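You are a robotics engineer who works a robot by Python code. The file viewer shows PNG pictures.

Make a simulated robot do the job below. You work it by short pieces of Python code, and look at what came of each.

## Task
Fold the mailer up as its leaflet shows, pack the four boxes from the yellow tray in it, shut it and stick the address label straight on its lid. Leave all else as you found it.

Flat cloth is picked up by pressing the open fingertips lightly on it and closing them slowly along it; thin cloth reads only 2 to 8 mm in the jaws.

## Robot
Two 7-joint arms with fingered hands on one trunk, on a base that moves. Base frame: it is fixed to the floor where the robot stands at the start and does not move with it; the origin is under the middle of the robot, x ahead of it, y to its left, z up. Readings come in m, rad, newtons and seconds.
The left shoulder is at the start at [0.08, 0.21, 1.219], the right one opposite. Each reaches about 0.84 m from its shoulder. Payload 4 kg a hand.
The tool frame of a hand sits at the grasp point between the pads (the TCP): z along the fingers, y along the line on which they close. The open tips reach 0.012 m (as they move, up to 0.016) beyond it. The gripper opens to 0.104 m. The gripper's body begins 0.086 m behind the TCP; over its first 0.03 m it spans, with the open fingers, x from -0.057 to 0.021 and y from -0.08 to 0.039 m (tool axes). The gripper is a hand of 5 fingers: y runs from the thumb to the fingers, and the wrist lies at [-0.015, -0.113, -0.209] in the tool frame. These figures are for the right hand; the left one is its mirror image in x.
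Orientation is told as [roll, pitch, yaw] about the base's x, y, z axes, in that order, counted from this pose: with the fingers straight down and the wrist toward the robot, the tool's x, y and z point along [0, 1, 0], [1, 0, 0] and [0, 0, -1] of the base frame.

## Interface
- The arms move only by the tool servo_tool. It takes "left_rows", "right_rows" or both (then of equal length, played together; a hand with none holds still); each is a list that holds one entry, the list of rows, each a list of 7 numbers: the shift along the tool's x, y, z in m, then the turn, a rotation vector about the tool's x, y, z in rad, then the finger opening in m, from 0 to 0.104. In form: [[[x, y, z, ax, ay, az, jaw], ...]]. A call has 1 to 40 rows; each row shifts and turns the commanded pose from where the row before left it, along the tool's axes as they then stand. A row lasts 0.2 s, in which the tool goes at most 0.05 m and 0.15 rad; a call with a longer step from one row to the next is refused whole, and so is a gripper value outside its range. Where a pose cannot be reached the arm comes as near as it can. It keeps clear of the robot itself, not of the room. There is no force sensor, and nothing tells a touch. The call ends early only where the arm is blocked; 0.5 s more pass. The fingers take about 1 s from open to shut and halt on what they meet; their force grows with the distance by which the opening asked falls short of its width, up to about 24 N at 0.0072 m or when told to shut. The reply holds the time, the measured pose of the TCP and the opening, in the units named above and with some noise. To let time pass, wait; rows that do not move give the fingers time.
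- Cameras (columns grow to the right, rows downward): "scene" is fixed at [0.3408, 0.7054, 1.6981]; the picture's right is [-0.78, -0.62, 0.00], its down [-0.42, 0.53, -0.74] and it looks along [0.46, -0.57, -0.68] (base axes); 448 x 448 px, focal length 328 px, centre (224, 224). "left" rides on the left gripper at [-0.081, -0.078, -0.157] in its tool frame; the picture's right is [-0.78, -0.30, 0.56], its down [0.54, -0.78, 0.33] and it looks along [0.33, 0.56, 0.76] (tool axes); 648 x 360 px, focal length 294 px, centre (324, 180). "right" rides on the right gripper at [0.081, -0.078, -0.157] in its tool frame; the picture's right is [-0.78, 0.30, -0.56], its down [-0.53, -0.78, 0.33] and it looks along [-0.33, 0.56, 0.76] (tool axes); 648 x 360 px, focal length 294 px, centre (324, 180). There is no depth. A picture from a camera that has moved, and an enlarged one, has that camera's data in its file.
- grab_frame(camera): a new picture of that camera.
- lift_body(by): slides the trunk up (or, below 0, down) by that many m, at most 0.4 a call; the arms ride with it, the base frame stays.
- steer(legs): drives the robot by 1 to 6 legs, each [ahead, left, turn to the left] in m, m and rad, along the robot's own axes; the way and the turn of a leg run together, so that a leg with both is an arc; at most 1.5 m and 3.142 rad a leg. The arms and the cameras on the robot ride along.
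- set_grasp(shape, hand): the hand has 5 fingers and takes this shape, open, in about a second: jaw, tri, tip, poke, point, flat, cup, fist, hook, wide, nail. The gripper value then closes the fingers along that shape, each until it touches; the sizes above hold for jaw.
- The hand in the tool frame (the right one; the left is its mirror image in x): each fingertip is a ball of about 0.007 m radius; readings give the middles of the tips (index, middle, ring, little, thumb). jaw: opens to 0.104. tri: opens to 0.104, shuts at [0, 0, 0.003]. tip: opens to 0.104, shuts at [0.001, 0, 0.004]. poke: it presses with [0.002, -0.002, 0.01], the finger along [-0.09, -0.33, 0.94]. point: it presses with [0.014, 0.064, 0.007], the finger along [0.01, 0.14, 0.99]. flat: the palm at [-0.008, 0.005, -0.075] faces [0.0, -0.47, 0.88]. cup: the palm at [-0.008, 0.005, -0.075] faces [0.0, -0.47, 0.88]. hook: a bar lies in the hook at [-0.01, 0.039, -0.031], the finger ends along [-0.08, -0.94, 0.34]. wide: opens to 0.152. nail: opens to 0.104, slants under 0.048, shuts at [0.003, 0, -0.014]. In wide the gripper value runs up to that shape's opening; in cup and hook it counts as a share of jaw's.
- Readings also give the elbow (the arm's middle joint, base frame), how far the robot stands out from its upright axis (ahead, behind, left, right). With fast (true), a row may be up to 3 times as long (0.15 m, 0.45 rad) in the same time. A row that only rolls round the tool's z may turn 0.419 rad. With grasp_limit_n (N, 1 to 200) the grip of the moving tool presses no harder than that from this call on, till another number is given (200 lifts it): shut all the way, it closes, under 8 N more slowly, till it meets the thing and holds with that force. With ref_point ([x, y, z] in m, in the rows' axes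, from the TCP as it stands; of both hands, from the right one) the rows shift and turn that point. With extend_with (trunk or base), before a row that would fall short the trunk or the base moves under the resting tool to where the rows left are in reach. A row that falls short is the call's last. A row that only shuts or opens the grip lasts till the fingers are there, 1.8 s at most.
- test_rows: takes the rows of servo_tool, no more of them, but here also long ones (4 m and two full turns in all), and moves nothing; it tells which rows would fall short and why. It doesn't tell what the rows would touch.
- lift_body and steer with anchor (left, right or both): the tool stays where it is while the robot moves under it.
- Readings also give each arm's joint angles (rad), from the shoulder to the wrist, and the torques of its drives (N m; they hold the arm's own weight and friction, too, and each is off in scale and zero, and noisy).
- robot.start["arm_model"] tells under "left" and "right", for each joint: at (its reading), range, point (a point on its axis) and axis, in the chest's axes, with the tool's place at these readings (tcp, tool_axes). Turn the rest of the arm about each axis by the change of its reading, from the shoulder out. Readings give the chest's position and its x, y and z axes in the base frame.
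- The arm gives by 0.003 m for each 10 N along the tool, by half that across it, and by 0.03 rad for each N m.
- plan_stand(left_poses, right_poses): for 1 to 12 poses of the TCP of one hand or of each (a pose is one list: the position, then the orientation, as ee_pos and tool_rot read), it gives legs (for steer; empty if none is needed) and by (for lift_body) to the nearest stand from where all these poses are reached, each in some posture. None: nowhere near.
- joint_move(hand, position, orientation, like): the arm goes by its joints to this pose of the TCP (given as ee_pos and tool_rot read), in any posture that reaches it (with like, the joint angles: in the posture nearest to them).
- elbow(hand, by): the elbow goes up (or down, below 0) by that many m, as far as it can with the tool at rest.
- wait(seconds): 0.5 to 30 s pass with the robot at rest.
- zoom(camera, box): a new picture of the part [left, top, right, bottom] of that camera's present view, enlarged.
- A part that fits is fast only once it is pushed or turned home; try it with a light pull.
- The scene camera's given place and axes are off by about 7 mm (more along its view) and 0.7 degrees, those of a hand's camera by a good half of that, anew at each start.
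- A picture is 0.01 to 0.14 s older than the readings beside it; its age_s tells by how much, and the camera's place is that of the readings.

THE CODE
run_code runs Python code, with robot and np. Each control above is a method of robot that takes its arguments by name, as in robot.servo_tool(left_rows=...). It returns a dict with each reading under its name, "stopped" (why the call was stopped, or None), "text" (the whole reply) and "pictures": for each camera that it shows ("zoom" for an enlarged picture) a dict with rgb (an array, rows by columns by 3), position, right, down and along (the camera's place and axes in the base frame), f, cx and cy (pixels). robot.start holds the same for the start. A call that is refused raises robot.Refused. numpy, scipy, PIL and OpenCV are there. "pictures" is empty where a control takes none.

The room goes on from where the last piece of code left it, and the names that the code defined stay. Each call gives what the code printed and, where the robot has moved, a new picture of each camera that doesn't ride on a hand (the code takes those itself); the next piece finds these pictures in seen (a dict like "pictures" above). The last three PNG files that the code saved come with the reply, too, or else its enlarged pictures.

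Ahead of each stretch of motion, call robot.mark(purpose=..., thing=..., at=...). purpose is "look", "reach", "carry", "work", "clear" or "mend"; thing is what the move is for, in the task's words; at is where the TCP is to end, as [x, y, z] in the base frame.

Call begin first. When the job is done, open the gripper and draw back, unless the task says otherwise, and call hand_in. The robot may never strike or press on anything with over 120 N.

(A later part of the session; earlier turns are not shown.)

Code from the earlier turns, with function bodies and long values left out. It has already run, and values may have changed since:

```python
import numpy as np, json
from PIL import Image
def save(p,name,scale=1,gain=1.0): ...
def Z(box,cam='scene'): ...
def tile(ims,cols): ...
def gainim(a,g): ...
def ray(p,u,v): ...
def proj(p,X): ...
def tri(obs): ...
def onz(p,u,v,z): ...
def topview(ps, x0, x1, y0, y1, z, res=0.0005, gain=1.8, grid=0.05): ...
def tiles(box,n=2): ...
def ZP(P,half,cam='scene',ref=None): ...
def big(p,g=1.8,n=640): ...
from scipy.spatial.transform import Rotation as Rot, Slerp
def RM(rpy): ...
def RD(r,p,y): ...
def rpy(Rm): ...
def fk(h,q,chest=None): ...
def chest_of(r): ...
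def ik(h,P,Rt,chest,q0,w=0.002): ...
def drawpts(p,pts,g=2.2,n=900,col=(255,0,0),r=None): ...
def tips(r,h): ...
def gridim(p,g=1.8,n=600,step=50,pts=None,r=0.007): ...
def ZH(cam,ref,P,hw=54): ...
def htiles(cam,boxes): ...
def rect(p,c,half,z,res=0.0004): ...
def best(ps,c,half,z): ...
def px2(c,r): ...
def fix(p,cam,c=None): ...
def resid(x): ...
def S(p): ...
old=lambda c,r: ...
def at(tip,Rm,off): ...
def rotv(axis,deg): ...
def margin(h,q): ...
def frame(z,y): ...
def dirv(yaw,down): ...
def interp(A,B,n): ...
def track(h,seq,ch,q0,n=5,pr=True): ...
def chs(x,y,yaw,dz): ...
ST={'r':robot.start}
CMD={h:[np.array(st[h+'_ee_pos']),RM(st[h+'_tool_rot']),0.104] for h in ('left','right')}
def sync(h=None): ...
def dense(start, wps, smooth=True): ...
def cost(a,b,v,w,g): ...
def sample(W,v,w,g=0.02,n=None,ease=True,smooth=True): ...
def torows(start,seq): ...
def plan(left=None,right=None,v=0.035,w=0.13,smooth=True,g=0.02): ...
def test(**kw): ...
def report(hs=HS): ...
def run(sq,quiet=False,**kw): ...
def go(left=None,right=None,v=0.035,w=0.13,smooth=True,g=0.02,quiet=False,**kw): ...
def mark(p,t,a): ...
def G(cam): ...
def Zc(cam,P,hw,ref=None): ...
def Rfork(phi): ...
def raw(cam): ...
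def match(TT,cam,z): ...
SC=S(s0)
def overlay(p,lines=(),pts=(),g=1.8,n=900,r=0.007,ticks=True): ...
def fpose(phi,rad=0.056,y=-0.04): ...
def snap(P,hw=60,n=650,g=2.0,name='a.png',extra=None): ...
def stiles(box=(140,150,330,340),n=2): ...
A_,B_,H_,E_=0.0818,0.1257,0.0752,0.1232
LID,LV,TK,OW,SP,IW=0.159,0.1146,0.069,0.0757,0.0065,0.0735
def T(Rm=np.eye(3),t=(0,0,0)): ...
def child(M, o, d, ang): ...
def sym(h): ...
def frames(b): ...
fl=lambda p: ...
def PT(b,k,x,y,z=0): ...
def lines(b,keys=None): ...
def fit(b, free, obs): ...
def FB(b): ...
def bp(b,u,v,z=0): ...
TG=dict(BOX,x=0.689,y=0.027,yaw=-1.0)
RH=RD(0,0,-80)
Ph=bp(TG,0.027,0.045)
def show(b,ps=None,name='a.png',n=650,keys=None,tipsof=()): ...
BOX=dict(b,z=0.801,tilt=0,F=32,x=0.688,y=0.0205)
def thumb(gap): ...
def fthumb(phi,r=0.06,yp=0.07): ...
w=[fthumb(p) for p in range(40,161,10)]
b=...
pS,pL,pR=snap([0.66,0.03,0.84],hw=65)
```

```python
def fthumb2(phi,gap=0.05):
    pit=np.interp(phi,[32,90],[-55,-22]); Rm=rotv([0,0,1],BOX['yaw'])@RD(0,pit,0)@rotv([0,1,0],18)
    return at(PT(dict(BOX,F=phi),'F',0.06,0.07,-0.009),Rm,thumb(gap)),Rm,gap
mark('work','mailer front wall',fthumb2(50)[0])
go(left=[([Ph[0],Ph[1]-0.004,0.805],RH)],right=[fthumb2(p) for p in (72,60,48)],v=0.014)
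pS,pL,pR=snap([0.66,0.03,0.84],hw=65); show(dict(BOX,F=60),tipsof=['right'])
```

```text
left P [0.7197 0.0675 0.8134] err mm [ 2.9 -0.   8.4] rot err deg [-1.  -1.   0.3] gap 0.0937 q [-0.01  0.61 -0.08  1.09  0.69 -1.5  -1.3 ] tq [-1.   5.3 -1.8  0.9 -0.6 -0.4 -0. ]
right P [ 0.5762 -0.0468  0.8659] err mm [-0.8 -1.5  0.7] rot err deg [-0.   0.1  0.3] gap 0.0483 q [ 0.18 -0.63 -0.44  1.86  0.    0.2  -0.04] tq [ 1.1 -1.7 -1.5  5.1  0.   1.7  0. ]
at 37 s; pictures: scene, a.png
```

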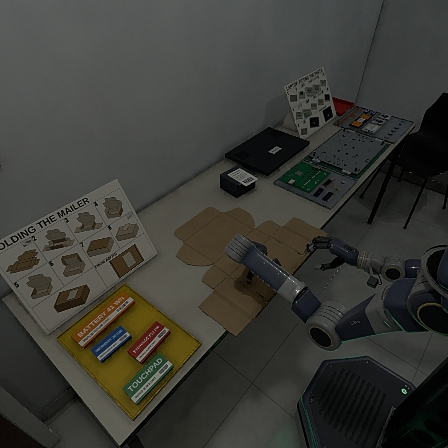

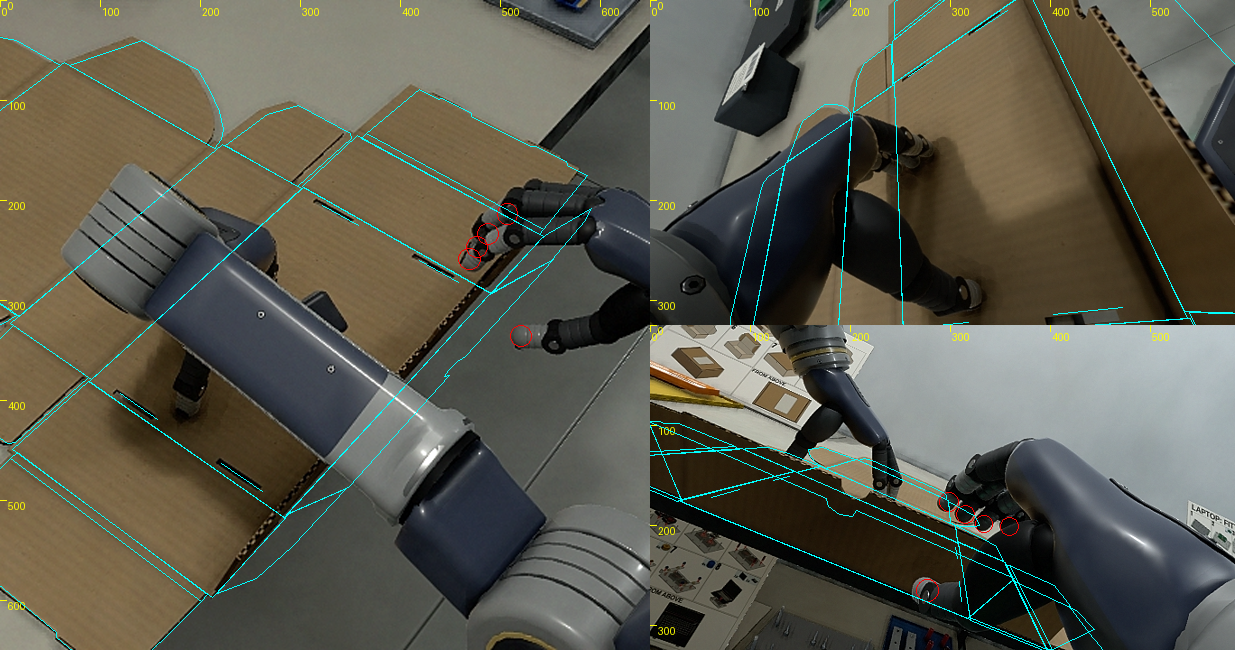

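```python
BOX=fit(dict(BOX,F=78,x=0.689,y=0.021,yaw=-2.3),['F'],[(pR,585,189,152,'F',H_,-0.01),(pR,585,222,167,'F',H_,0.01),(pL,585,445,9,'F',H_,-0.01)])
IXL=np.array([-0.0064,0.0583,0.0023])
def Lkey(phi):
    K=[(15,dirv(-78,12),[0,0,-1]),(50,dirv(-84,20),[0.77,0,-0.64]),(75,dirv(-88,35),[1,0,-0.09]),(90,dirv(-90,62),[0.7,-0.65,0.3]),(105,[0,-0.15,-1],[0.2,-0.97,0.15]),(140,[0.1,-0.1,-1],[0.12,-0.98,0.1])]
    return Slerp([k[0] for k in K],Rot.from_matrix([frame(k[1],k[2]) for k in K]))(np.clip(phi,15,140)).as_matrix()
def Lback(b,phi,r=0.066,v=0.097):
    Rm=rotv([0,0,1],b['yaw'])@Lkey(phi); return at(PT(dict(b,Bk=phi),'Bk',r,v,-0.009),Rm,IXL),Rm,0.104
B2=dict(BOX,x=BOX['x']+0.024)
Rin=rotv([0,0,1],BOX['yaw'])@Lkey(15)
tin=bp(BOX,A_+0.062,0.097); tin[2]=0.8125
tpre=tin-dirv(-80,0)*0.115+[0,0,0.004]
Rmid=frame(dirv(-60,35),[1,0.4,-0.1])
seq=[('up',CMD['left'][0]+[0,0.03,0.08],RD(0,0,-55)),('mid',np.array([0.76,0.22,0.94]),Rmid),('pre',at(tpre,Rin,IXL),Rin),('in',at(tin,Rin,IXL),Rin)]+[(str(p),)+Lback(B2,p)[:2] for p in (15,50,75,90,105,140)]
for c in [(0.18,0,0,0),(0.23,0.04,0,-0.05)]:
    print(c); track('left',seq,chs(*c),ST['r']['left_joint angles'],n=4)
```

```text
{'F': 77.4777} res mm [4.4 0.7 2.2]
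(0.18, 0, 0, 0)
up 0.000 m0.44(j6) [-0.0093  0.5545 -0.0279  1.4371  0.5151 -1.5663 -0.8122] [0.3988 0.2098 0.9529 0.664  0.1991 1.0942]
mid 0.000 m0.52(j6) [-0.0022  0.2797  0.4069  1.6662  0.6215 -1.0908  0.3781] [0.3231 0.2025 0.9249 0.5716 0.3195 1.0472]
pre 0.000 m0.35(j6) [ 0.2255  1.0095  0.4601  0.4888  0.2987 -1.6586  1.2947] [0.4979 0.2566 1.0438 0.7667 0.3905 1.0286]
in 0.000 m0.37(j6) [-0.0044  0.9764  0.4729  0.5398  0.3241 -1.5375  1.4577] [0.4962 0.2005 1.0359 0.7867 0.2772 1.0246]
15 0.000 m0.13(j4) [ 0.0814  1.1595  0.4551  0.1603  0.303  -1.3623  1.4065] [0.5252 0.2237 1.0823 0.8147 0.277  1.0215]
50 0.000 m0.55(j4) [-0.1177  0.5695  0.4438  1.1247  0.6084 -1.28    0.6555] [0.4024 0.1848 0.9561 0.687  0.2719 0.9989]
75 0.000 m0.75(j6) [-0.0576  0.4477  0.4111  1.2018  0.8337 -1.2245 -0.1024] [0.3706 0.1961 0.94   0.6526 0.2947 0.9738]
90 0.000 m0.54(j6) [ 0.1545  0.6837  0.2571  0.8867  0.8791 -1.4632 -1.1348] [0.431  0.2324 0.9737 0.7117 0.3392 0.9891]
105 0.000 m0.39(j6) [ 0.1868  0.9794  0.0436  0.5758  0.7528 -1.6187 -1.5959] [0.4916 0.254  1.0348 0.7851 0.3174 1.0506]
140 0.000 m0.34(j6) [ 0.1927  0.7827  0.0232  0.8893  0.7474 -1.6661 -1.6457] [0.4516 0.248  0.9918 0.7413 0.3103 1.0425]
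(0.23, 0.04, 0, -0.05)
up 0.000 m0.30(j6) [-0.0978  0.521  -0.0601  1.6917  0.4824 -1.7104 -0.6098] [0.4394 0.2389 0.8983 0.664  0.1991 1.0942]
mid 0.000 m0.39(j6) [-0.0544  0.1766  0.3403  1.9689  0.5222 -1.196   0.6096] [0.3417 0.2421 0.8696 0.5716 0.3195 1.0472]
pre 0.000 m0.08(j6) [ 0.0554  0.8051  0.4754  1.0445  0.3859 -1.9263  1.4813] [0.5119 0.2528 0.9479 0.7667 0.3905 1.0286]
in 0.000 m0.12(j6) [-0.1784  0.7979  0.4634  1.038   0.3961 -1.7582  1.6617] [0.5053 0.2059 0.9464 0.7867 0.2772 1.0246]
15 0.000 m0.27(j6) [-0.1369  0.8914  0.4479  0.8585  0.3733 -1.6831  1.6287] [0.5265 0.2118 0.9662 0.8148 0.277  1.0215]
50 0.000 m0.37(j6) [-0.2248  0.4327  0.3847  1.4794  0.5968 -1.3693  0.9006] [0.4125 0.219  0.8883 0.687  0.2719 0.9989]
75 0.000 m0.67(j6) [-0.1574  0.2947  0.3557  1.5589  0.8018 -1.259   0.1547] [0.3752 0.2329 0.8758 0.6526 0.2947 0.9738]
90 0.000 m0.46(j6) [ 0.0555  0.5139  0.2422  1.3123  0.8961 -1.5484 -0.8848] [0.4385 0.253  0.8976 0.7117 0.3392 0.9891]
105 0.000 m0.22(j6) [ 0.1226  0.7972  0.031   1.0655  0.7931 -1.7908 -1.3316] [0.507  0.2745 0.9447 0.7851 0.3174 1.0506]
140 0.000 m0.20(j6) [ 0.1328  0.6453  0.0062  1.2884  0.7822 -1.8047 -1.4096] [0.4709 0.2723 0.9168 0.7413 0.3103 1.0425]
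at 37 s; pictures: none, as the robot has not moved
```

```python
def Lkey(phi):
    K=[(15,dirv(-82,12),[0,0,-1]),(50,dirv(-85,20),[0.77,0,-0.64]),(75,dirv(-88,35),[1,0,-0.09]),(90,dirv(-90,62),[0.7,-0.65,0.3]),(105,[0,-0.15,-1],[0.2,-0.97,0.15]),(140,[0.1,-0.1,-1],[0.12,-0.98,0.1])]
    return Slerp([k[0] for k in K],Rot.from_matrix([frame(k[1],k[2]) for k in K]))(np.clip(phi,15,140)).as_matrix()
def Lback(b,phi,r=None,v=0.097):
    r=np.interp(phi,[15,60,100],[0.078,0.07,0.064]) if r is None else r
    Rm=rotv([0,0,1],b['yaw'])@Lkey(phi); return at(PT(dict(b,Bk=phi),'Bk',r,v,-0.009),Rm,IXL),Rm,0.104
B2=dict(BOX,x=BOX['x']+0.022)
Rin=rotv([0,0,1],BOX['yaw'])@Lkey(15)
tin=bp(BOX,A_+0.076,0.097); tin[2]=0.8135
tpre=bp(BOX,A_+0.076,0.228); tpre[2]=0.82
seq=[('up',CMD['left'][0]+[0,0.03,0.08],RD(0,0,-55)),('mid',np.array([0.77,0.22,0.94]),Rmid),('pre',at(tpre,Rin,IXL),Rin),('in',at(tin,Rin,IXL),Rin)]+[(str(p),)+Lback(B2,p)[:2] for p in (15,50,75,90,105,140)]
Rpin=rotv([0,0,1],BOX['yaw'])@RD(0,-12,0); Ppin=PT(BOX,'F',0.056,0.025)
rseq=[('pin',Ppin,Rpin),('saw',Ppin+[-0.015,0,-0.018],RD(0,-30,0)),('hold',bp(B2,-0.064,0.02,0.011),RD(0,-5,0))]
for c in [(0.22,0.04,0,0),(0.24,0.06,0,0),(0.22,0.08,-6,0)]:
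    print(c,track('left',seq,chs(*c),ST['r']['left_joint angles'],n=3,pr=False)); print('   ',track('right',rseq,chs(*c),ST['r']['right_joint angles'],n=3,pr=False))
```

```text
(0.22, 0.04, 0, 0) ['up 0.000 m0.45(j6)', 'mid 0.000 m0.58(j6)', 'pre 0.000 m0.34(j6)', 'in 0.000 m0.35(j6)', '15 0.000 m0.44(j6)', '50 0.000 m0.52(j6)', '75 0.000 m0.80(j6)', '90 0.000 m0.57(j6)', '105 0.000 m0.34(j6)', '140 0.000 m0.33(j6)']
    ['pin 0.000 m0.09(j2)', 'saw 0.000 m0.12(j2)', 'hold 0.000 m0.09(j2)']
(0.24, 0.06, 0, 0) ['up 0.000 m0.45(j6)', 'mid 0.000 m0.61(j6)', 'pre 0.000 m0.27(j6)', 'in 0.000 m0.30(j6)', '15 0.000 m0.41(j6)', '50 0.000 m0.51(j6)', '75 0.000 m0.84(j6)', '90 0.000 m0.59(j6)', '105 0.000 m0.34(j6)', '140 0.000 m0.33(j6)']
    ['pin 0.000 m0.12(j2)', 'saw 0.000 m0.13(j2)', 'hold 0.000 m0.16(j2)']
(0.22, 0.08, -6, 0) ['up 0.000 m0.46(j6)', 'mid 0.000 m0.62(j6)', 'pre 0.000 m0.27(j6)', 'in 0.000 m0.30(j6)', '15 0.000 m0.42(j6)', '50 0.000 m0.52(j6)', '75 0.000 m0.86(j6)', '90 0.000 m0.61(j6)', '105 0.000 m0.34(j6)', '140 0.000 m0.34(j6)']
    ['pin 0.000 m0.33(j2)', 'saw 0.000 m0.31(j2)', 'hold 0.000 m0.30(j2)']
at 37 s; pictures: none, as the robot has not moved
```

```python
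mark('reach','mailer back wall',at(tpre,Rin,IXL))
r=robot.steer(legs=[[0.04,0.04,0]],anchor='both'); ST['r']=r; report(); print(r['robot x, y, heading'],r['right_elbow'])
sync()
lw=[(CMD['left'][0]+[0.005,0.03,0.085],RD(0,0,-55),0.104),([0.77,0.24,0.945],Rmid),(at(tpre+[0,0.005,0.04],Rin,IXL),Rin),(at(tpre,Rin,IXL),Rin)]
rw=[(Ppin+[-0.002,-0.01,0.008],rotv([0,0,1],BOX['yaw'])@RD(0,-18,0),0.04),(Ppin,Rpin,0.015)]
test(left=lw,right=rw)
```

```text
left P [0.7194 0.0667 0.8117] err mm [ 2.6 -0.8  6.7] rot err deg [-0.9 -0.8  0.3] gap 0.0933 q [-0.09  0.5  -0.11  1.26  0.66 -1.49 -1.17] tq [ 0.8  4.2 -1.3  1.7 -0.8 -0.4 -0.2]
right P [ 0.5765 -0.0466  0.8658] err mm [-0.5 -1.3  0.6] rot err deg [-0.   0.1  0.1] gap 0.0483 q [-0.04 -0.76 -0.21  1.93  0.01  0.29  0.06] tq [ 0.8 -2.6 -1.   5.  -0.   1.8 -0. ]
[0.2191, 0.0431, 0.004] [0.0769, -0.1833, 1.0127]
32 rows; every row is in reach
left fingertips at the last pose, as now bent (base frame): [[0.855, 0.242, 0.821], [0.838, 0.241, 0.819], [0.821, 0.242, 0.82], [0.805, 0.259, 0.826], [0.852, 0.22, 0.933]]
right fingertips at the last pose, as now bent (base frame): [[0.625, 0.006, 0.859], [0.625, -0.011, 0.859], [0.623, -0.028, 0.863], [0.623, -0.043, 0.875], [0.561, 0.003, 0.846]]
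at 40 s; pictures: scene
```

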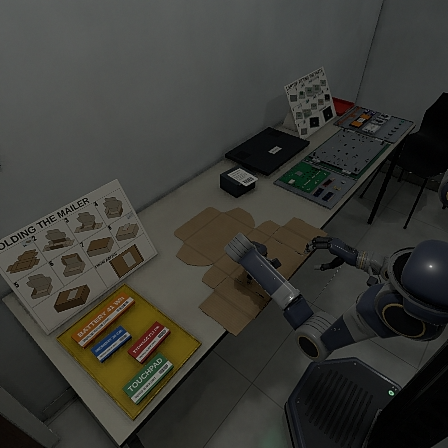

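```python
CMD['left']=[np.array([Ph[0],Ph[1]-0.004,0.805]),RH,0.104]; CMD['right']=list(fthumb2(48))
lw[0]=(CMD['left'][0]+[0.005,0.03,0.092],RD(0,0,-55),0.104)
go(left=lw,right=rw,w=0.145)
print(tips(ST['r'],'left'))
pS,pL,pR=snap([0.76,0.1,0.84],hw=70); show(BOX,tipsof=['left','right'])
```

```text
left P [0.8509 0.2316 0.8836] err mm [ 0.5 -0.4  6.1] rot err deg [-1.  -0.8  0.7] gap 0.0993 q [ 0.19  1.    0.44  0.54  0.34 -1.7   1.29] tq [ 1.1 15.  -0.6  5.3  0.6 -0.2 -0.1]
right P [ 0.5919 -0.0006  0.8563] err mm [-2.2 -0.4  0.6] rot err deg [-0.1 -0.1 -0.2] gap 0.0136 q [ 0.55 -0.5  -1.07  2.05 -0.81 -0.99  0.49] tq [ 0.  -2.8 -1.7  4.4 -0.2  1.2 -0. ]
[[0.857  0.2412 0.826 ]
 [0.8399 0.2379 0.8244]
 [0.8226 0.2394 0.8242]
 [0.8055 0.256  0.8316]
 [0.852  0.2178 0.9424]]
at 48 s; pictures: scene, a.png
```

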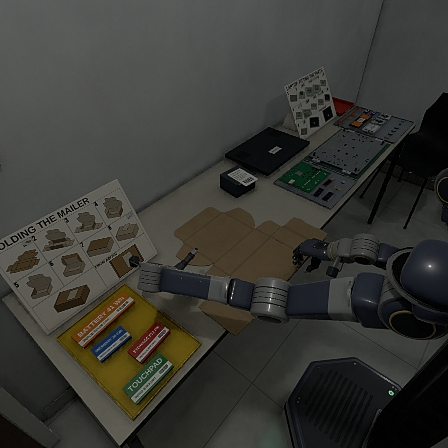

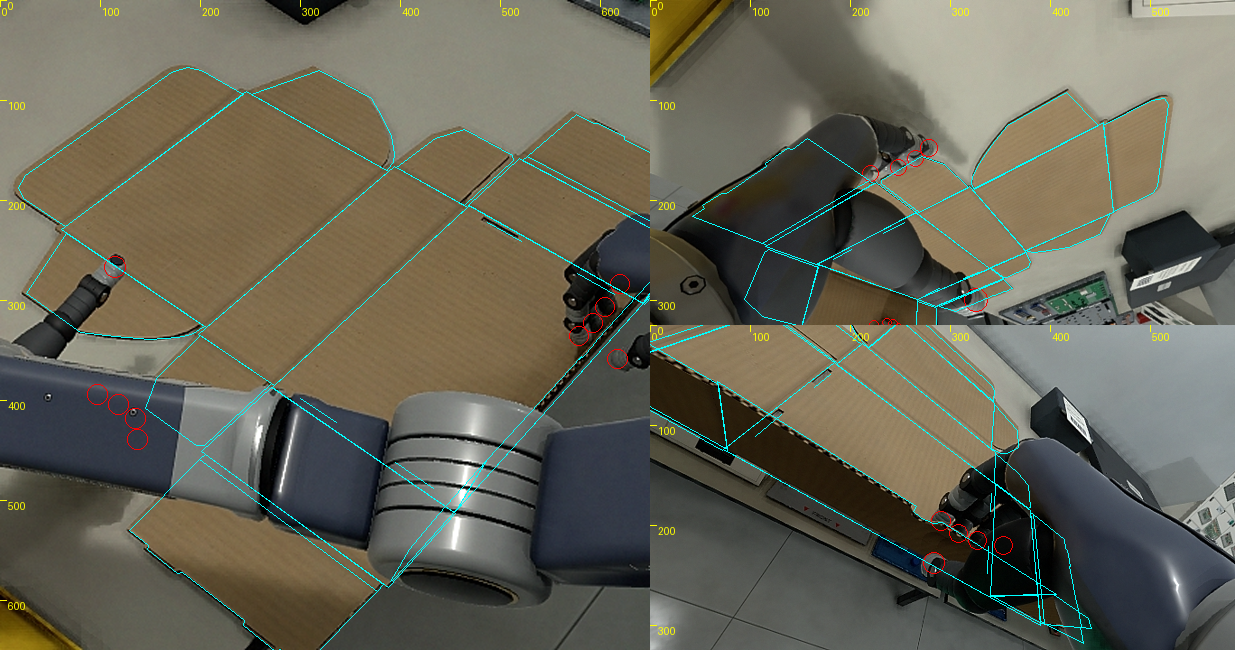

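```python
sync('left')
EP=np.array([0.650,0.03,0.80]); EA=rotv([0,0,1],-1.55)@np.array([0,1,0])
def about(pose,pt,ax,deg):
    Q=rotv(ax,deg); return pt+Q@(pose[0]-pt),Q@pose[1]
saw=[about((Ppin,Rpin),EP,EA,-d)+(0.0,) for d in (6,12,17)]
mark('work','mailer',saw[-1][0])
go(right=[(Ppin,Rpin,0.0)],quiet=True,grasp_limit_n=14)
go(right=saw,v=0.006,w=0.06)
def tilted(b,deg):
    c=dict(b); P=EP+rotv(EA,-deg)@(np.array([b['x'],b['y'],b['z']])-EP); c.update(x=P[0],y=P[1],z=P[2],tilt=deg); return c
pS,pL,pR=snap([0.8,0.1,0.84],hw=70); show(dict(tilted(BOX,17),Bk=-8,lid=-4),tipsof=['left'])
```

```text
right P [0.5766 0.0017 0.8381] err mm [-3.7  1.5  1. ] rot err deg [-0.   0.2 -0.1] gap 0.0002 q [ 0.32 -0.72 -0.78  1.93 -1.48 -0.49  1.13] tq [ 0.1 -3.8 -2.   3.7 -0.2  0.8  0.1]
at 52 s; pictures: scene, a.png
```

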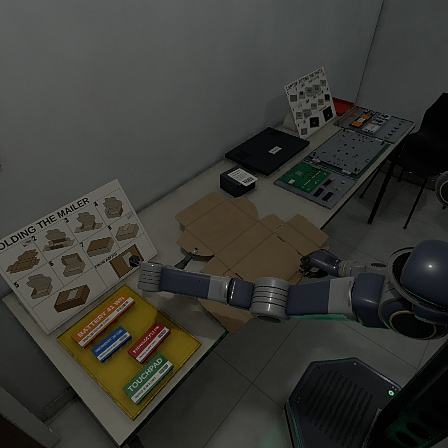

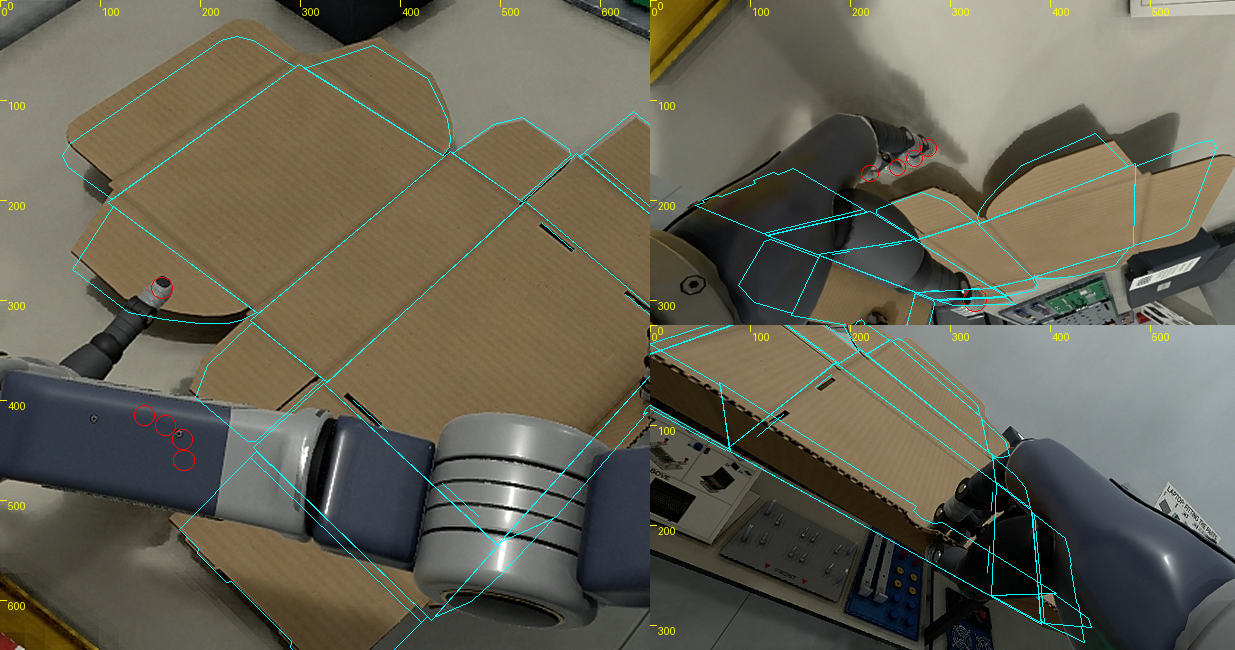

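```python
b=fit(dict(tilted(BOX,17),Bk=-8,lid=-3),['x','y','z','yaw','tilt','Bk','lid'],[(pS,650,320,376,'base',A_,B_),(pS,650,524,199,'base',A_,-B_),(pS,650,191,388,'eBL',0.0772,-0.057),(pL,585,226,207,'eBL',0.0772,-0.057),(pL,585,284,187,'eBL',0.052,-0.0695),(pS,650,379,37,'dR',0.066,0.129),(pS,650,71,249,'dL',0.066,-0.129),(pL,585,464,141,'dL',0.066,-0.129),(pS,650,170,516,'iL',IW,-0.0758),(pR,585,265,189,'F',H_,-0.01)])
print(PT(b,'eBL',0.0772,-0.005),PT(b,'eBL',0.0772,-0.057),PT(b,'Bk',0.075,0.1),PT(b,'oL',0.07,-0.0827))
```

```text
{'x': 0.6828, 'y': 0.035, 'z': 0.8303, 'yaw': -2.281, 'tilt': 23.9403, 'Bk': -31.286, 'lid': 22.1142} res mm [ 1.3  7.5 12.  24.7 15.6  4.4  9.9 11.6  6.5 12.3]
[0.7704 0.2321 0.8628] [0.8219 0.2301 0.8562] [0.8358 0.129  0.8539] [0.7661 0.2276 0.8638]
at 52 s; pictures: none, as the robot has not moved
```

```python
b=fit(dict(tilted(BOX,17),Bk=-8,lid=-3),['x','y','z','yaw','tilt','Bk','lid'],[(pS,650,320,376,'base',A_,B_),(pS,650,524,199,'base',A_,-B_),(pS,650,191,388,'eBL',0.0772,-0.057),(pL,585,226,207,'eBL',0.0772,-0.005),(pL,585,284,187,'eBL',0.0772,-0.057),(pS,650,379,37,'dR',0.066,0.129),(pS,650,71,249,'dL',0.066,-0.129),(pL,585,464,141,'dL',0.066,-0.129),(pS,650,170,516,'iL',IW,-0.0758),(pR,585,265,189,'F',H_,-0.01)])
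print(PT(b,'eBL',0.0772,-0.005),PT(b,'eBL',0.0772,-0.057),PT(b,'Bk',0.075,0.1),PT(b,'oL',0.07,-0.0827))
if PT(b,'eBL',0.0772,-0.057)[2]>0.833:
    tin=np.r_[PT(b,'Bk',0.074,0.097)[:2],0.8155]; print(tin)
    mark('reach','mailer back wall',at(tin,Rin,IXL))
    go(left=[(at([0.853,0.222,0.817],Rin,IXL),Rin),(at(tin,Rin,IXL),Rin)],v=0.018)
    pS,pL,pR=snap([0.8,0.1,0.84],hw=70); show(b,tipsof=['left'])
```

```text
{'x': 0.6927, 'y': 0.0192, 'z': 0.8095, 'yaw': -3.3218, 'tilt': 19.1827, 'Bk': -12.5888, 'lid': 3.7877} res mm [0.5 1.2 1.4 7.5 2.7 2.5 2.4 1.6 1.9 4.6]
[0.7864 0.2145 0.8369] [0.8379 0.2115 0.8429] [0.85   0.1103 0.8449] [0.782  0.2101 0.8366]
[0.8488 0.1073 0.8155]
left P [0.8433 0.0997 0.8748] err mm [-0.1  2.8  1.8] rot err deg [-0.  -0.2 -0.6] gap 0.0994 q [-0.11  0.87  0.45  0.74  0.38 -1.62  1.49] tq [-0.6 12.8 -1.2  5.2  1.  -0.5  0. ]
at 54 s; pictures: scene, a.png
```

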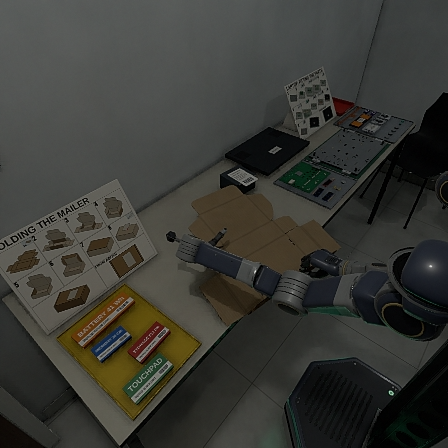

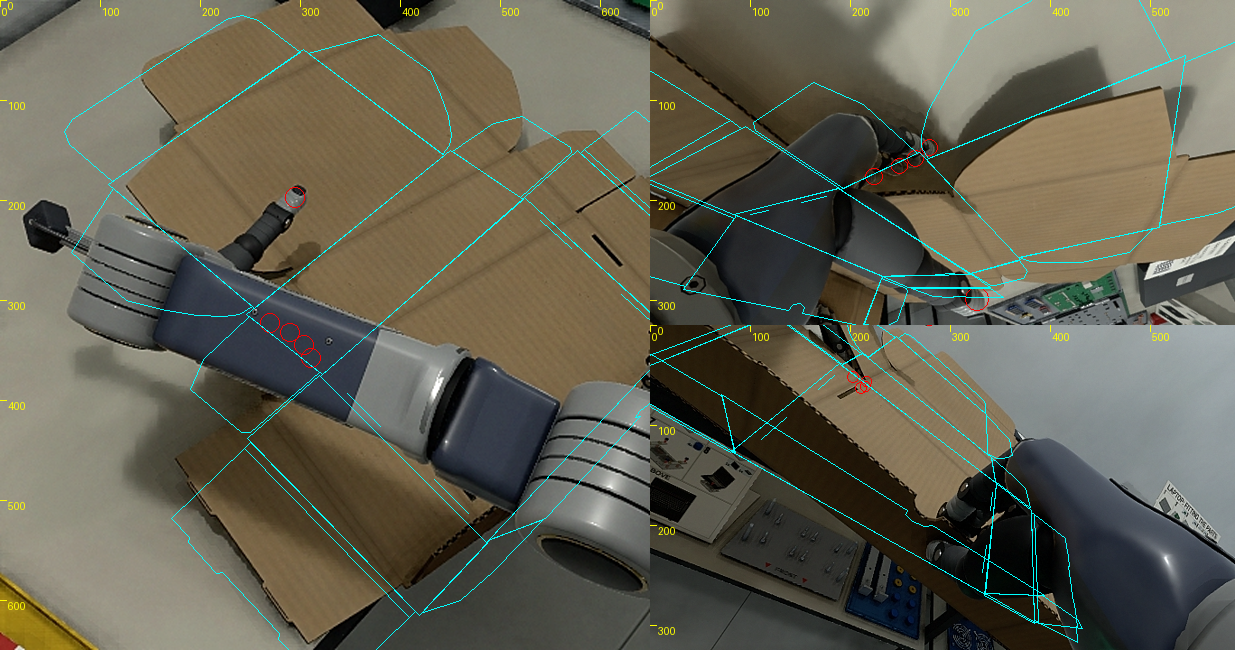

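```python
pS2=Zc('scene',[0.82,-0.03,0.84],85,SC)
Image.fromarray(gridim(pS2,2.0,900,100)).save('a.png')
Image.fromarray(np.vstack([gridim(pL,1.7,900,100,pts=tips(ST['r'],'left')),gridim(pR,1.5,900,100,pts=tips(ST['r'],'left'))])).save('b.png')
```

```text
at 54 s; pictures: a.png, b.png
```

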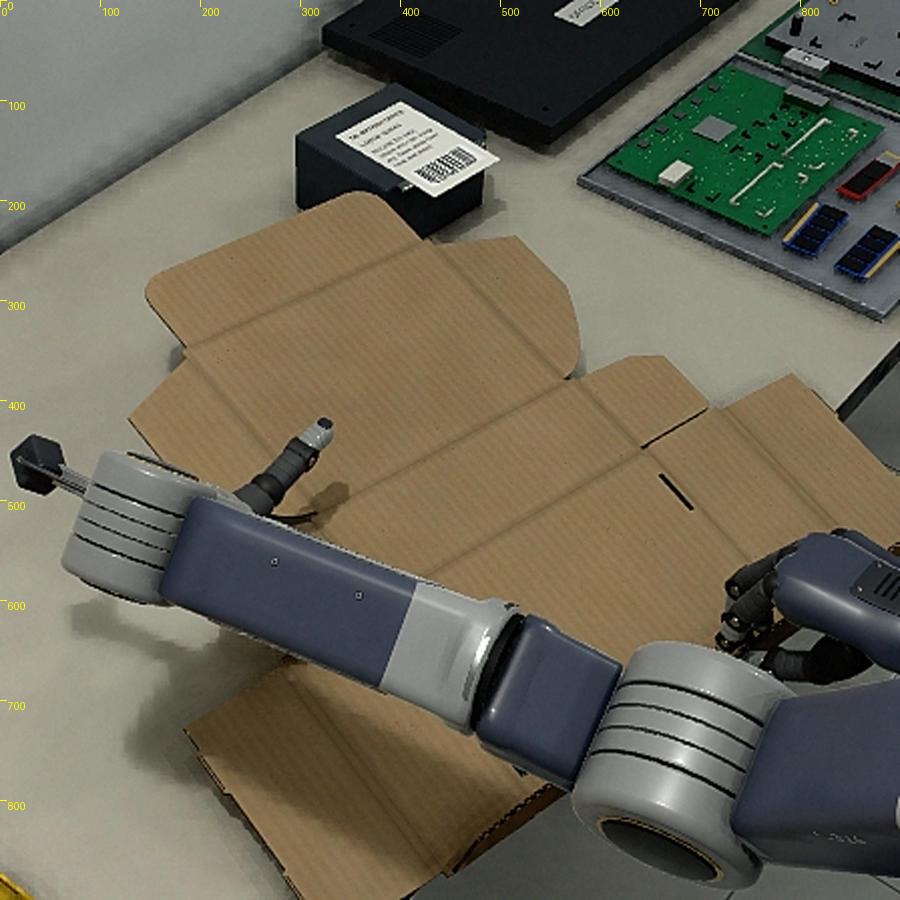

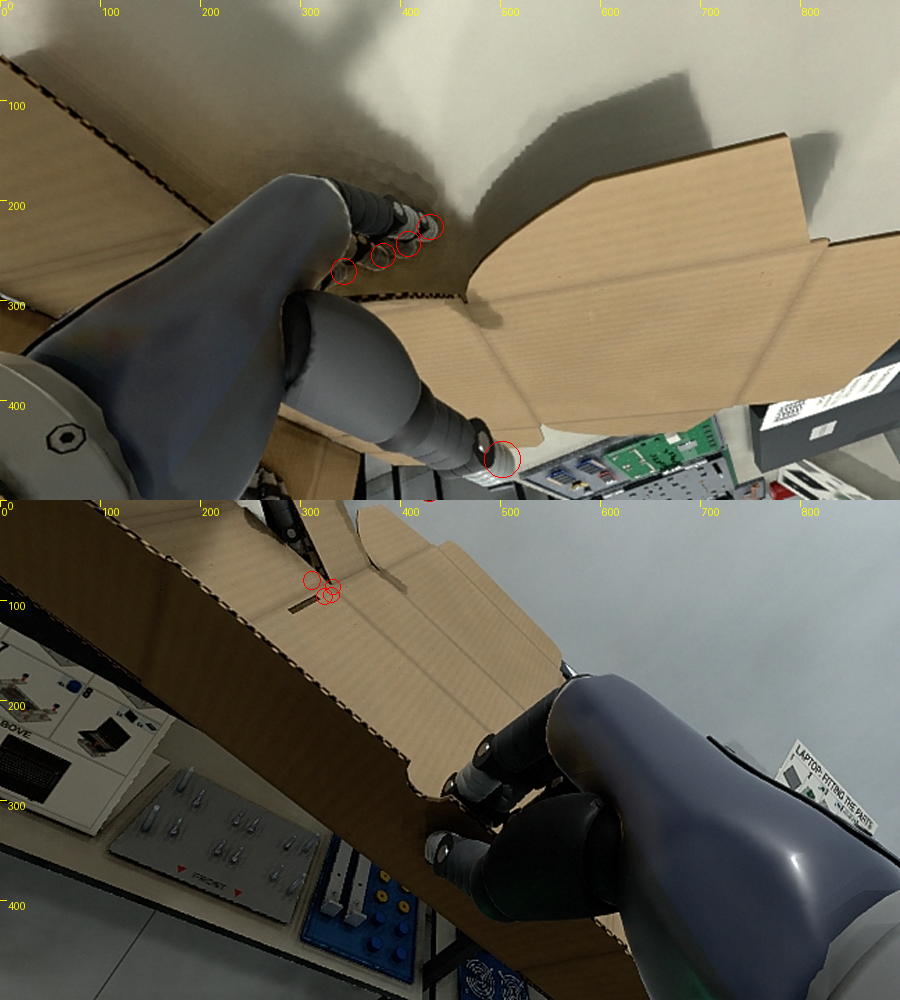

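```python
b=fit(dict(b,yaw=-14,roll=5,y=0.0),['x','y','z','yaw','tilt','roll','Bk','lid','oL','oR','dL'],[(pS2,900,643,448,'base',A_,-B_),(pS2,900,792,373,'iR',IW,0.0758),(pS2,900,515,236,'dR',0.066,0.129),(pS2,900,128,418,'dL',0.066,-0.129),(pS2,900,184,731,'iL',IW,-0.0758),(pS2,900,317,513,'lid',0.002,LV),(pS2,900,567,377,'lid',0.002,-LV),(pS2,900,186,347,'lid',LID,LV),(pS,650,308,642,'iL',IW,0.0758),(pL,900,467,303,'lid',0.002,LV),(pL,900,785,134,'dL',0.066,-0.129),(pL,900,827,239,'lid',LID,LV),(pR,900,407,262,'F',H_,-0.01),(pR,900,333,85,'base',A_,B_),(pR,900,372,63,'lid',0.002,LV)])
def inpanel(b,k,X): return (np.linalg.inv(frames(b)[k])@np.c_[np.atleast_2d(X),np.ones(len(np.atleast_2d(X)))].T).T[:,:3]
print(inpanel(b,'Bk',tips(ST['r'],'left'))); print(inpanel(b,'F',tips(ST['r'],'right')))
for k,x,y in (('base',-A_,B_),('base',-A_,-B_),('base',A_,B_),('base',A_,-B_),('dR',0.066,0.129),('tuck',TK,-0.1)): print(k,PT(b,k,x,y))
show(dict(b,eBL=25),(pS2,pL,pR))
```

```text
{'x': 0.6724, 'y': 0.0091, 'z': 0.8154, 'yaw': -13.2244, 'tilt': 13.0285, 'roll': 2.4472, 'Bk': 1.4871, 'lid': -1.3353, 'oL': 0.9515, 'oR': -1.2213, 'dL': 0.0218} res mm [1.7 0.1 1.9 1.4 1.9 0.6 2.8 4.7 0.3 1.3 1.1 2.1 1.9 6.2 7.9]
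[[ 0.0626  0.1373 -0.0392]
 [ 0.0467  0.1306 -0.0363]
 [ 0.031   0.1299 -0.0321]
 [ 0.0142  0.1395 -0.0174]
 [ 0.0933  0.1166  0.0738]]
[[0.0412 0.0228 0.014 ]
 [0.0406 0.0388 0.0141]
 [0.0443 0.056  0.0153]
 [0.0544 0.0703 0.0176]
 [0.0421 0.0303 0.0006]]
base [0.6224 0.1498 0.8022]
base [ 0.5673 -0.0952  0.7917]
base [0.7775 0.1134 0.839 ]
base [ 0.7224 -0.1317  0.8286]
dR [ 0.9035 -0.2307  0.8746]
tuck [ 1.015  -0.1742  0.9005]
at 54 s; pictures: a.png
```

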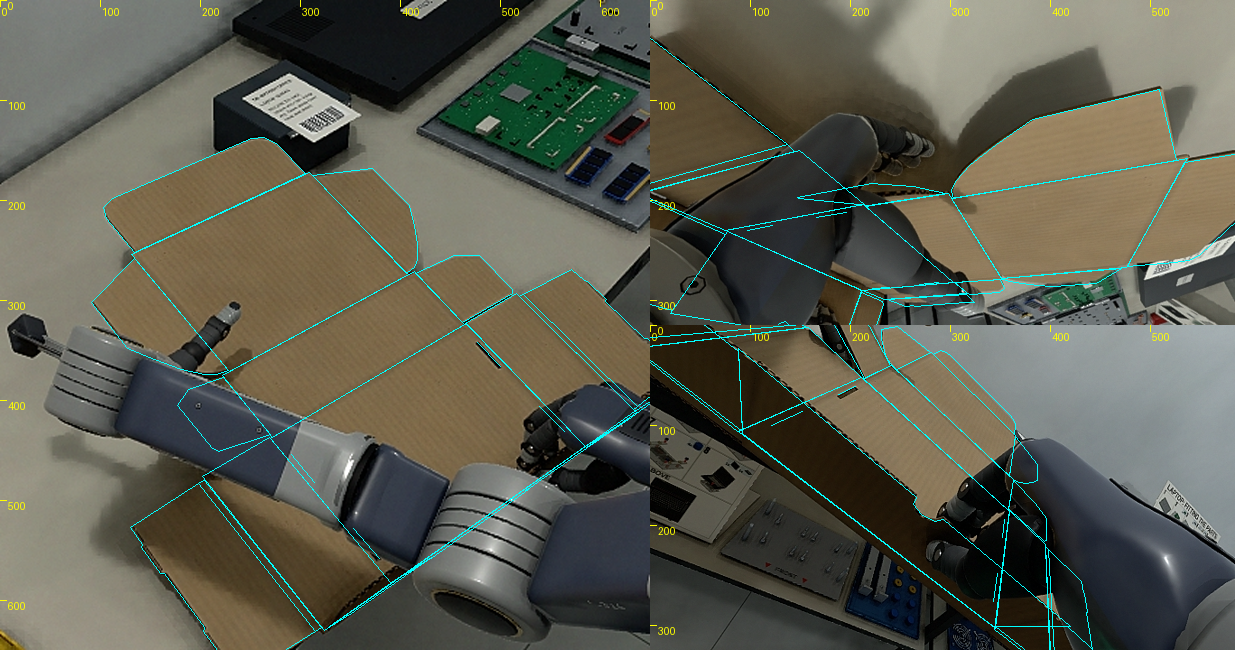

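```python
TGT=dict(b,x=0.712,y=0.02,z=0.8065,yaw=-4.5,tilt=5,roll=0,Bk=0,lid=0)
D=FB(TGT)@np.linalg.inv(FB(b)); Pq=(D@np.r_[CMD['right'][0],1])[:3]; Rq=D[:3,:3]@CMD['right'][1]
print(CMD['right'][0],Pq,np.degrees(rpy(Rq)))
tl_=np.r_[PT(TGT,'lid',0.022,0.108)[:2],0.8165]; print(tl_)
mark('mend','mailer',Pq)
go(left=[(at([0.868,0.122,0.8165],Rin,IXL),Rin),(at(tl_,Rin,IXL),Rin)],right=[(Pq,Rq,0.0)],v=0.008,w=0.04)
pS=Zc('scene',[0.82,0.02,0.84],85,SC); pL=G('left'); pR=G('right'); show(TGT,tipsof=['left'])
```

```text
[0.5803 0.0002 0.8371] [ 0.6262 -0.0013  0.8415] [ -0.7022 -20.6591   6.3524]
[0.8982 0.1137 0.8165]
left P [0.8931 0.1051 0.8739] err mm [ 0.2  1.9 -0.1] rot err deg [-0.2 -0.2 -0.4] gap 0.1037 q [ 0.01  1.14  0.42  0.22  0.34 -1.4   1.41] tq [ 1.3 16.4 -0.1  5.6  0.7 -0.1 -0.1]
right P [ 0.6231 -0.0021  0.8445] err mm [-3.1 -0.8  3. ] rot err deg [ 0.1  0.6 -0.8] gap 0.0002 q [ 0.3  -0.4  -0.79  1.98 -0.67 -0.75  0.46] tq [ 0.9 -0.3 -0.9  3.1 -0.2  1.3 -0.1]
at 57 s; pictures: scene, a.png
```

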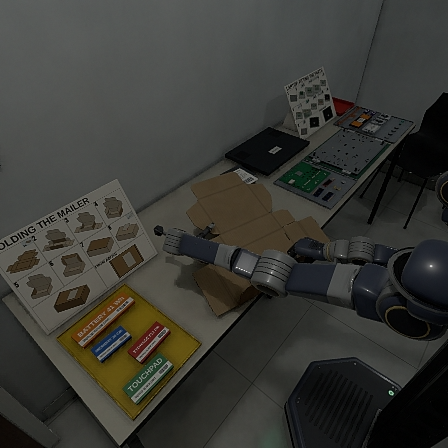

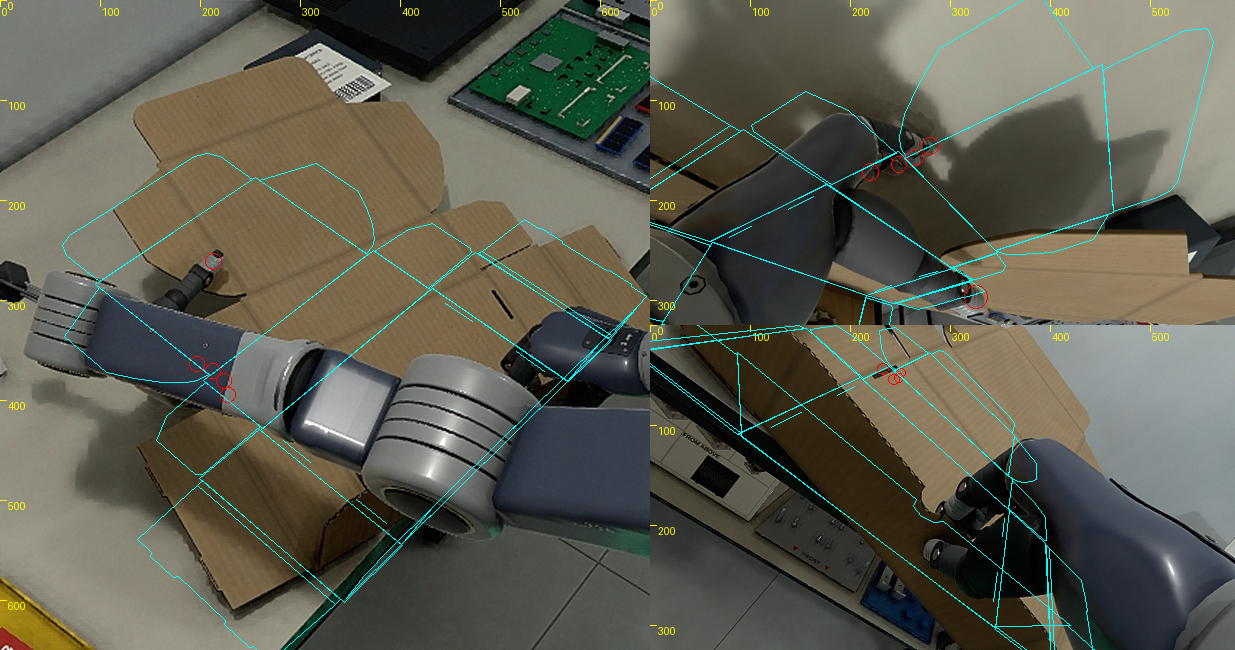

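```python
Image.fromarray(gridim(pS,2.0,900,100)).save('a.png')
Image.fromarray(np.vstack([gridim(pL,1.7,900,100,pts=tips(ST['r'],'left')),gridim(pR,1.5,900,100,pts=tips(ST['r'],'left'))])).save('b.png')
```

```text
at 57 s; pictures: a.png, b.png
```

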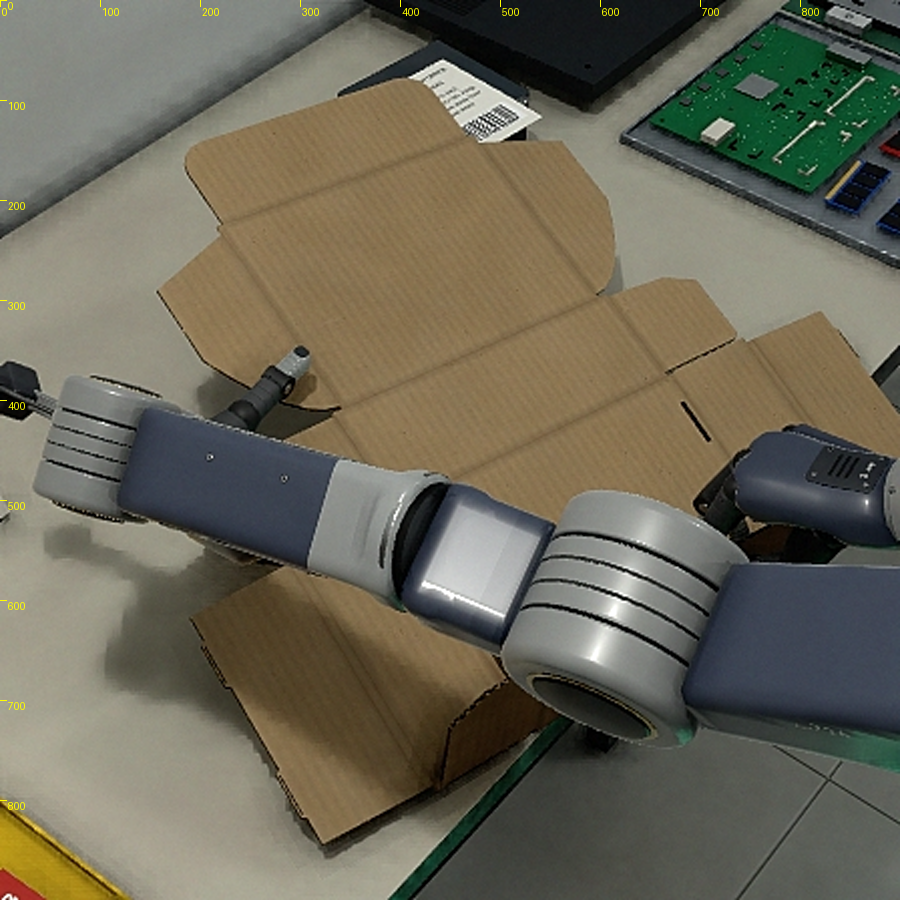

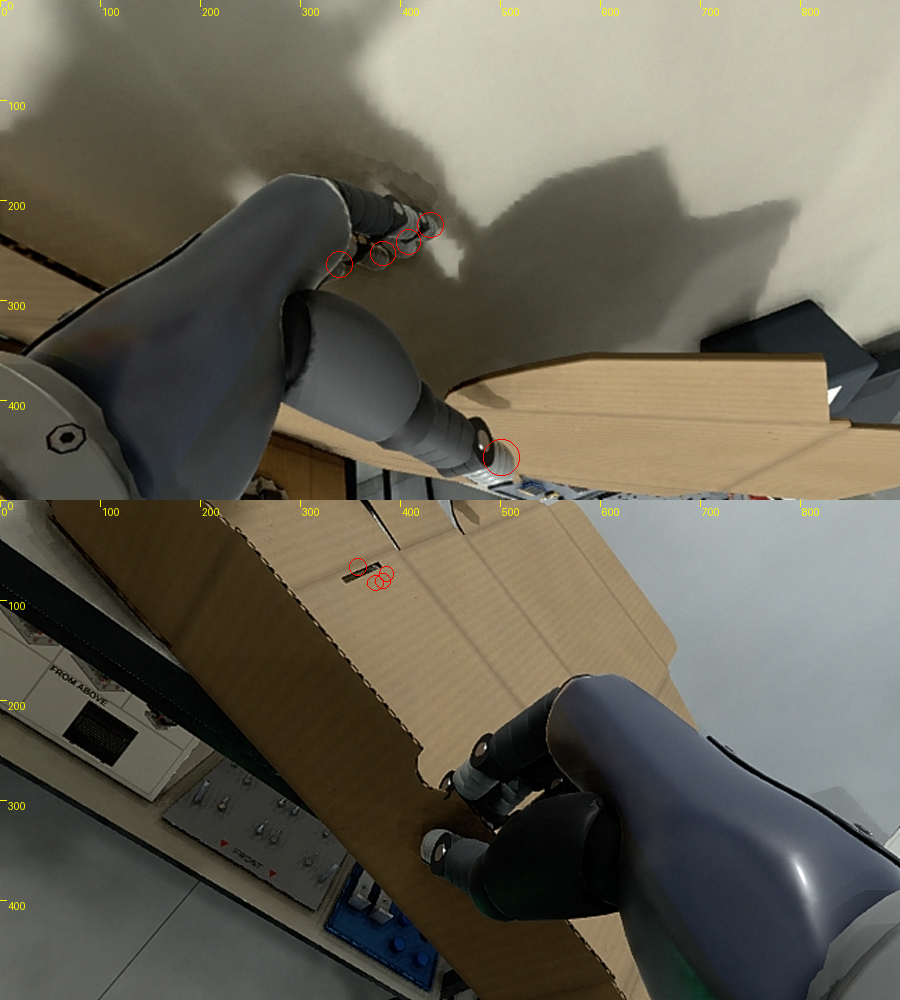

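```python
b=fit(dict(b,yaw=-16,roll=8,y=0.0,x=0.71,tilt=18),['x','y','z','yaw','tilt','roll','Bk','lid','oL','oR','F'],[(pS,900,667,373,'base',A_,-B_),(pS,900,821,312,'iR',IW,0.0758),(pS,900,560,141,'dR',0.066,0.129),(pS,900,157,292,'dL',0.066,-0.129),(pS,900,190,619,'iL',IW,-0.0758),(pS,900,340,408,'lid',0.002,LV),(pS,900,598,293,'lid',0.002,-LV),(pS,900,218,228,'lid',LID,LV),(pS,900,324,843,'iL',IW,0.0758),(pL,900,821,354,'dL',0.066,-0.129),(pL,900,850,422,'lid',LID,LV),(pR,900,420,247,'F',H_,-0.01),(pR,900,399,50,'base',A_,B_),(pR,900,464,33,'lid',0.002,LV),(pR,900,166,141,'base',-A_,B_)])
print(inpanel(b,'Bk',tips(ST['r'],'left'))); print(inpanel(b,'F',tips(ST['r'],'right')))
for k,x,y in (('base',-A_,B_),('base',-A_,-B_),('base',A_,B_),('base',A_,-B_),('dR',0.066,0.129),('tuck',TK,-0.1),('eBL',0.0772,-0.005),('eBL',0.0772,-0.057),('oL',OW,-0.0827)): 
    X=PT(b,k,x,y); print(k,X,(X-CMD['left'][0])@CMD['left'][1])
show(b,(pS,pL,pR))
```

```text
{'x': 0.6994, 'y': 0.0098, 'z': 0.8274, 'yaw': -16.4699, 'tilt': 22.332, 'roll': 5.3084, 'Bk': 0.4456, 'lid': -3.3285, 'oL': 2.2019, 'oR': -0.8698, 'F': 107.9556} res mm [2.3 1.1 1.5 1.1 1.2 0.3 1.2 1.2 0.6 0.6 0.3 2.  2.8 1.8 0.6]
[[ 0.0625  0.1504 -0.0862]
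 [ 0.0476  0.1432 -0.0808]
 [ 0.0327  0.1419 -0.0743]
 [ 0.0156  0.1537 -0.0596]
 [ 0.11    0.1361  0.0215]]
[[0.0475 0.0199 0.0148]
 [0.0479 0.037  0.0169]
 [0.0534 0.0537 0.0188]
 [0.0653 0.0673 0.0231]
 [0.0456 0.0294 0.0041]]
base [0.6581 0.1525 0.8071] [ 0.2287  0.0805 -0.0569]
base [ 0.5956 -0.09    0.7856] [0.315  0.0527 0.1776]
base [0.8032 0.1096 0.8692] [ 0.0886  0.0078 -0.014 ]
base [ 0.7407 -0.1329  0.8477] [ 0.1749 -0.02    0.2205]
dR [ 0.9103 -0.2395  0.9151] [ 0.0166 -0.1115  0.3267]
tuck [ 1.02   -0.1878  0.955 ] [-0.0976 -0.142   0.2787]
eBL [0.8262 0.1804 0.8776] [ 0.0587  0.0139 -0.0823]
eBL [0.8721 0.1668 0.8977] [ 0.0143 -0.0096 -0.0688]
oL [0.8217 0.1824 0.8787] [ 0.063   0.0132 -0.085 ]
at 57 s; pictures: a.png
```

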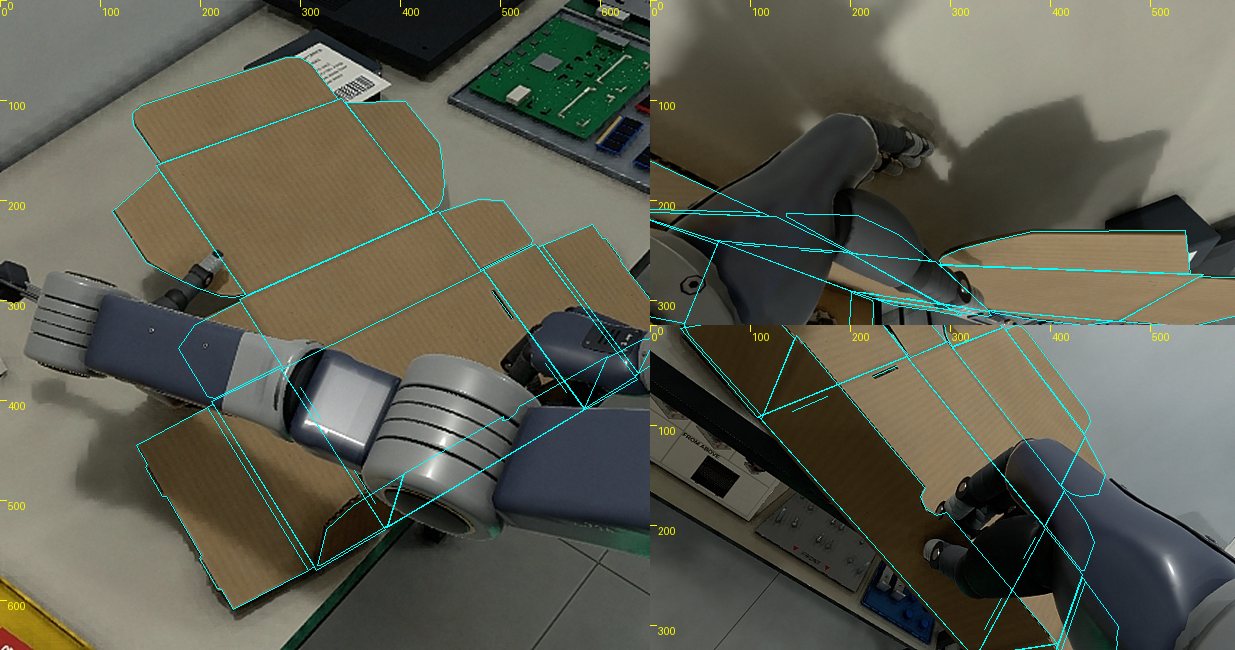

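```python
Pq=np.array([0.612,-0.03,0.852]); Rq=RD(0,-14,5)
mark('mend','mailer',Pq)
go(left=[(at([0.897,0.135,0.8165],Rin,IXL),Rin),(at([0.893,0.128,0.8165],Rin,IXL),Rin)],right=[([0.616,-0.008,0.851],RD(0,-17,6),0.0),(Pq,Rq,0.0)],v=0.006,w=0.04)
pS=Zc('scene',[0.82,0.02,0.84],85,SC); pL=G('left'); pR=G('right'); show(None,tipsof=['left'])
```

```text
left P [0.8867 0.1203 0.8752] err mm [-0.9  2.8  1.2] rot err deg [-0.1 -0.2 -0.5] gap 0.1037 q [ 0.02  1.1   0.42  0.31  0.34 -1.46  1.4 ] tq [ 0.9 15.8 -0.3  5.1  0.8 -0.3 -0. ]
right P [ 0.6093 -0.0311  0.8535] err mm [-2.7 -1.1  1.5] rot err deg [-0.   0.1 -0.4] gap 0.0002 q [ 0.3  -0.39 -0.71  2.09 -0.49 -0.93  0.3 ] tq [ 0.4 -0.6 -1.1  4.2 -0.1  1.3 -0.1]
at 60 s; pictures: scene, a.png
```

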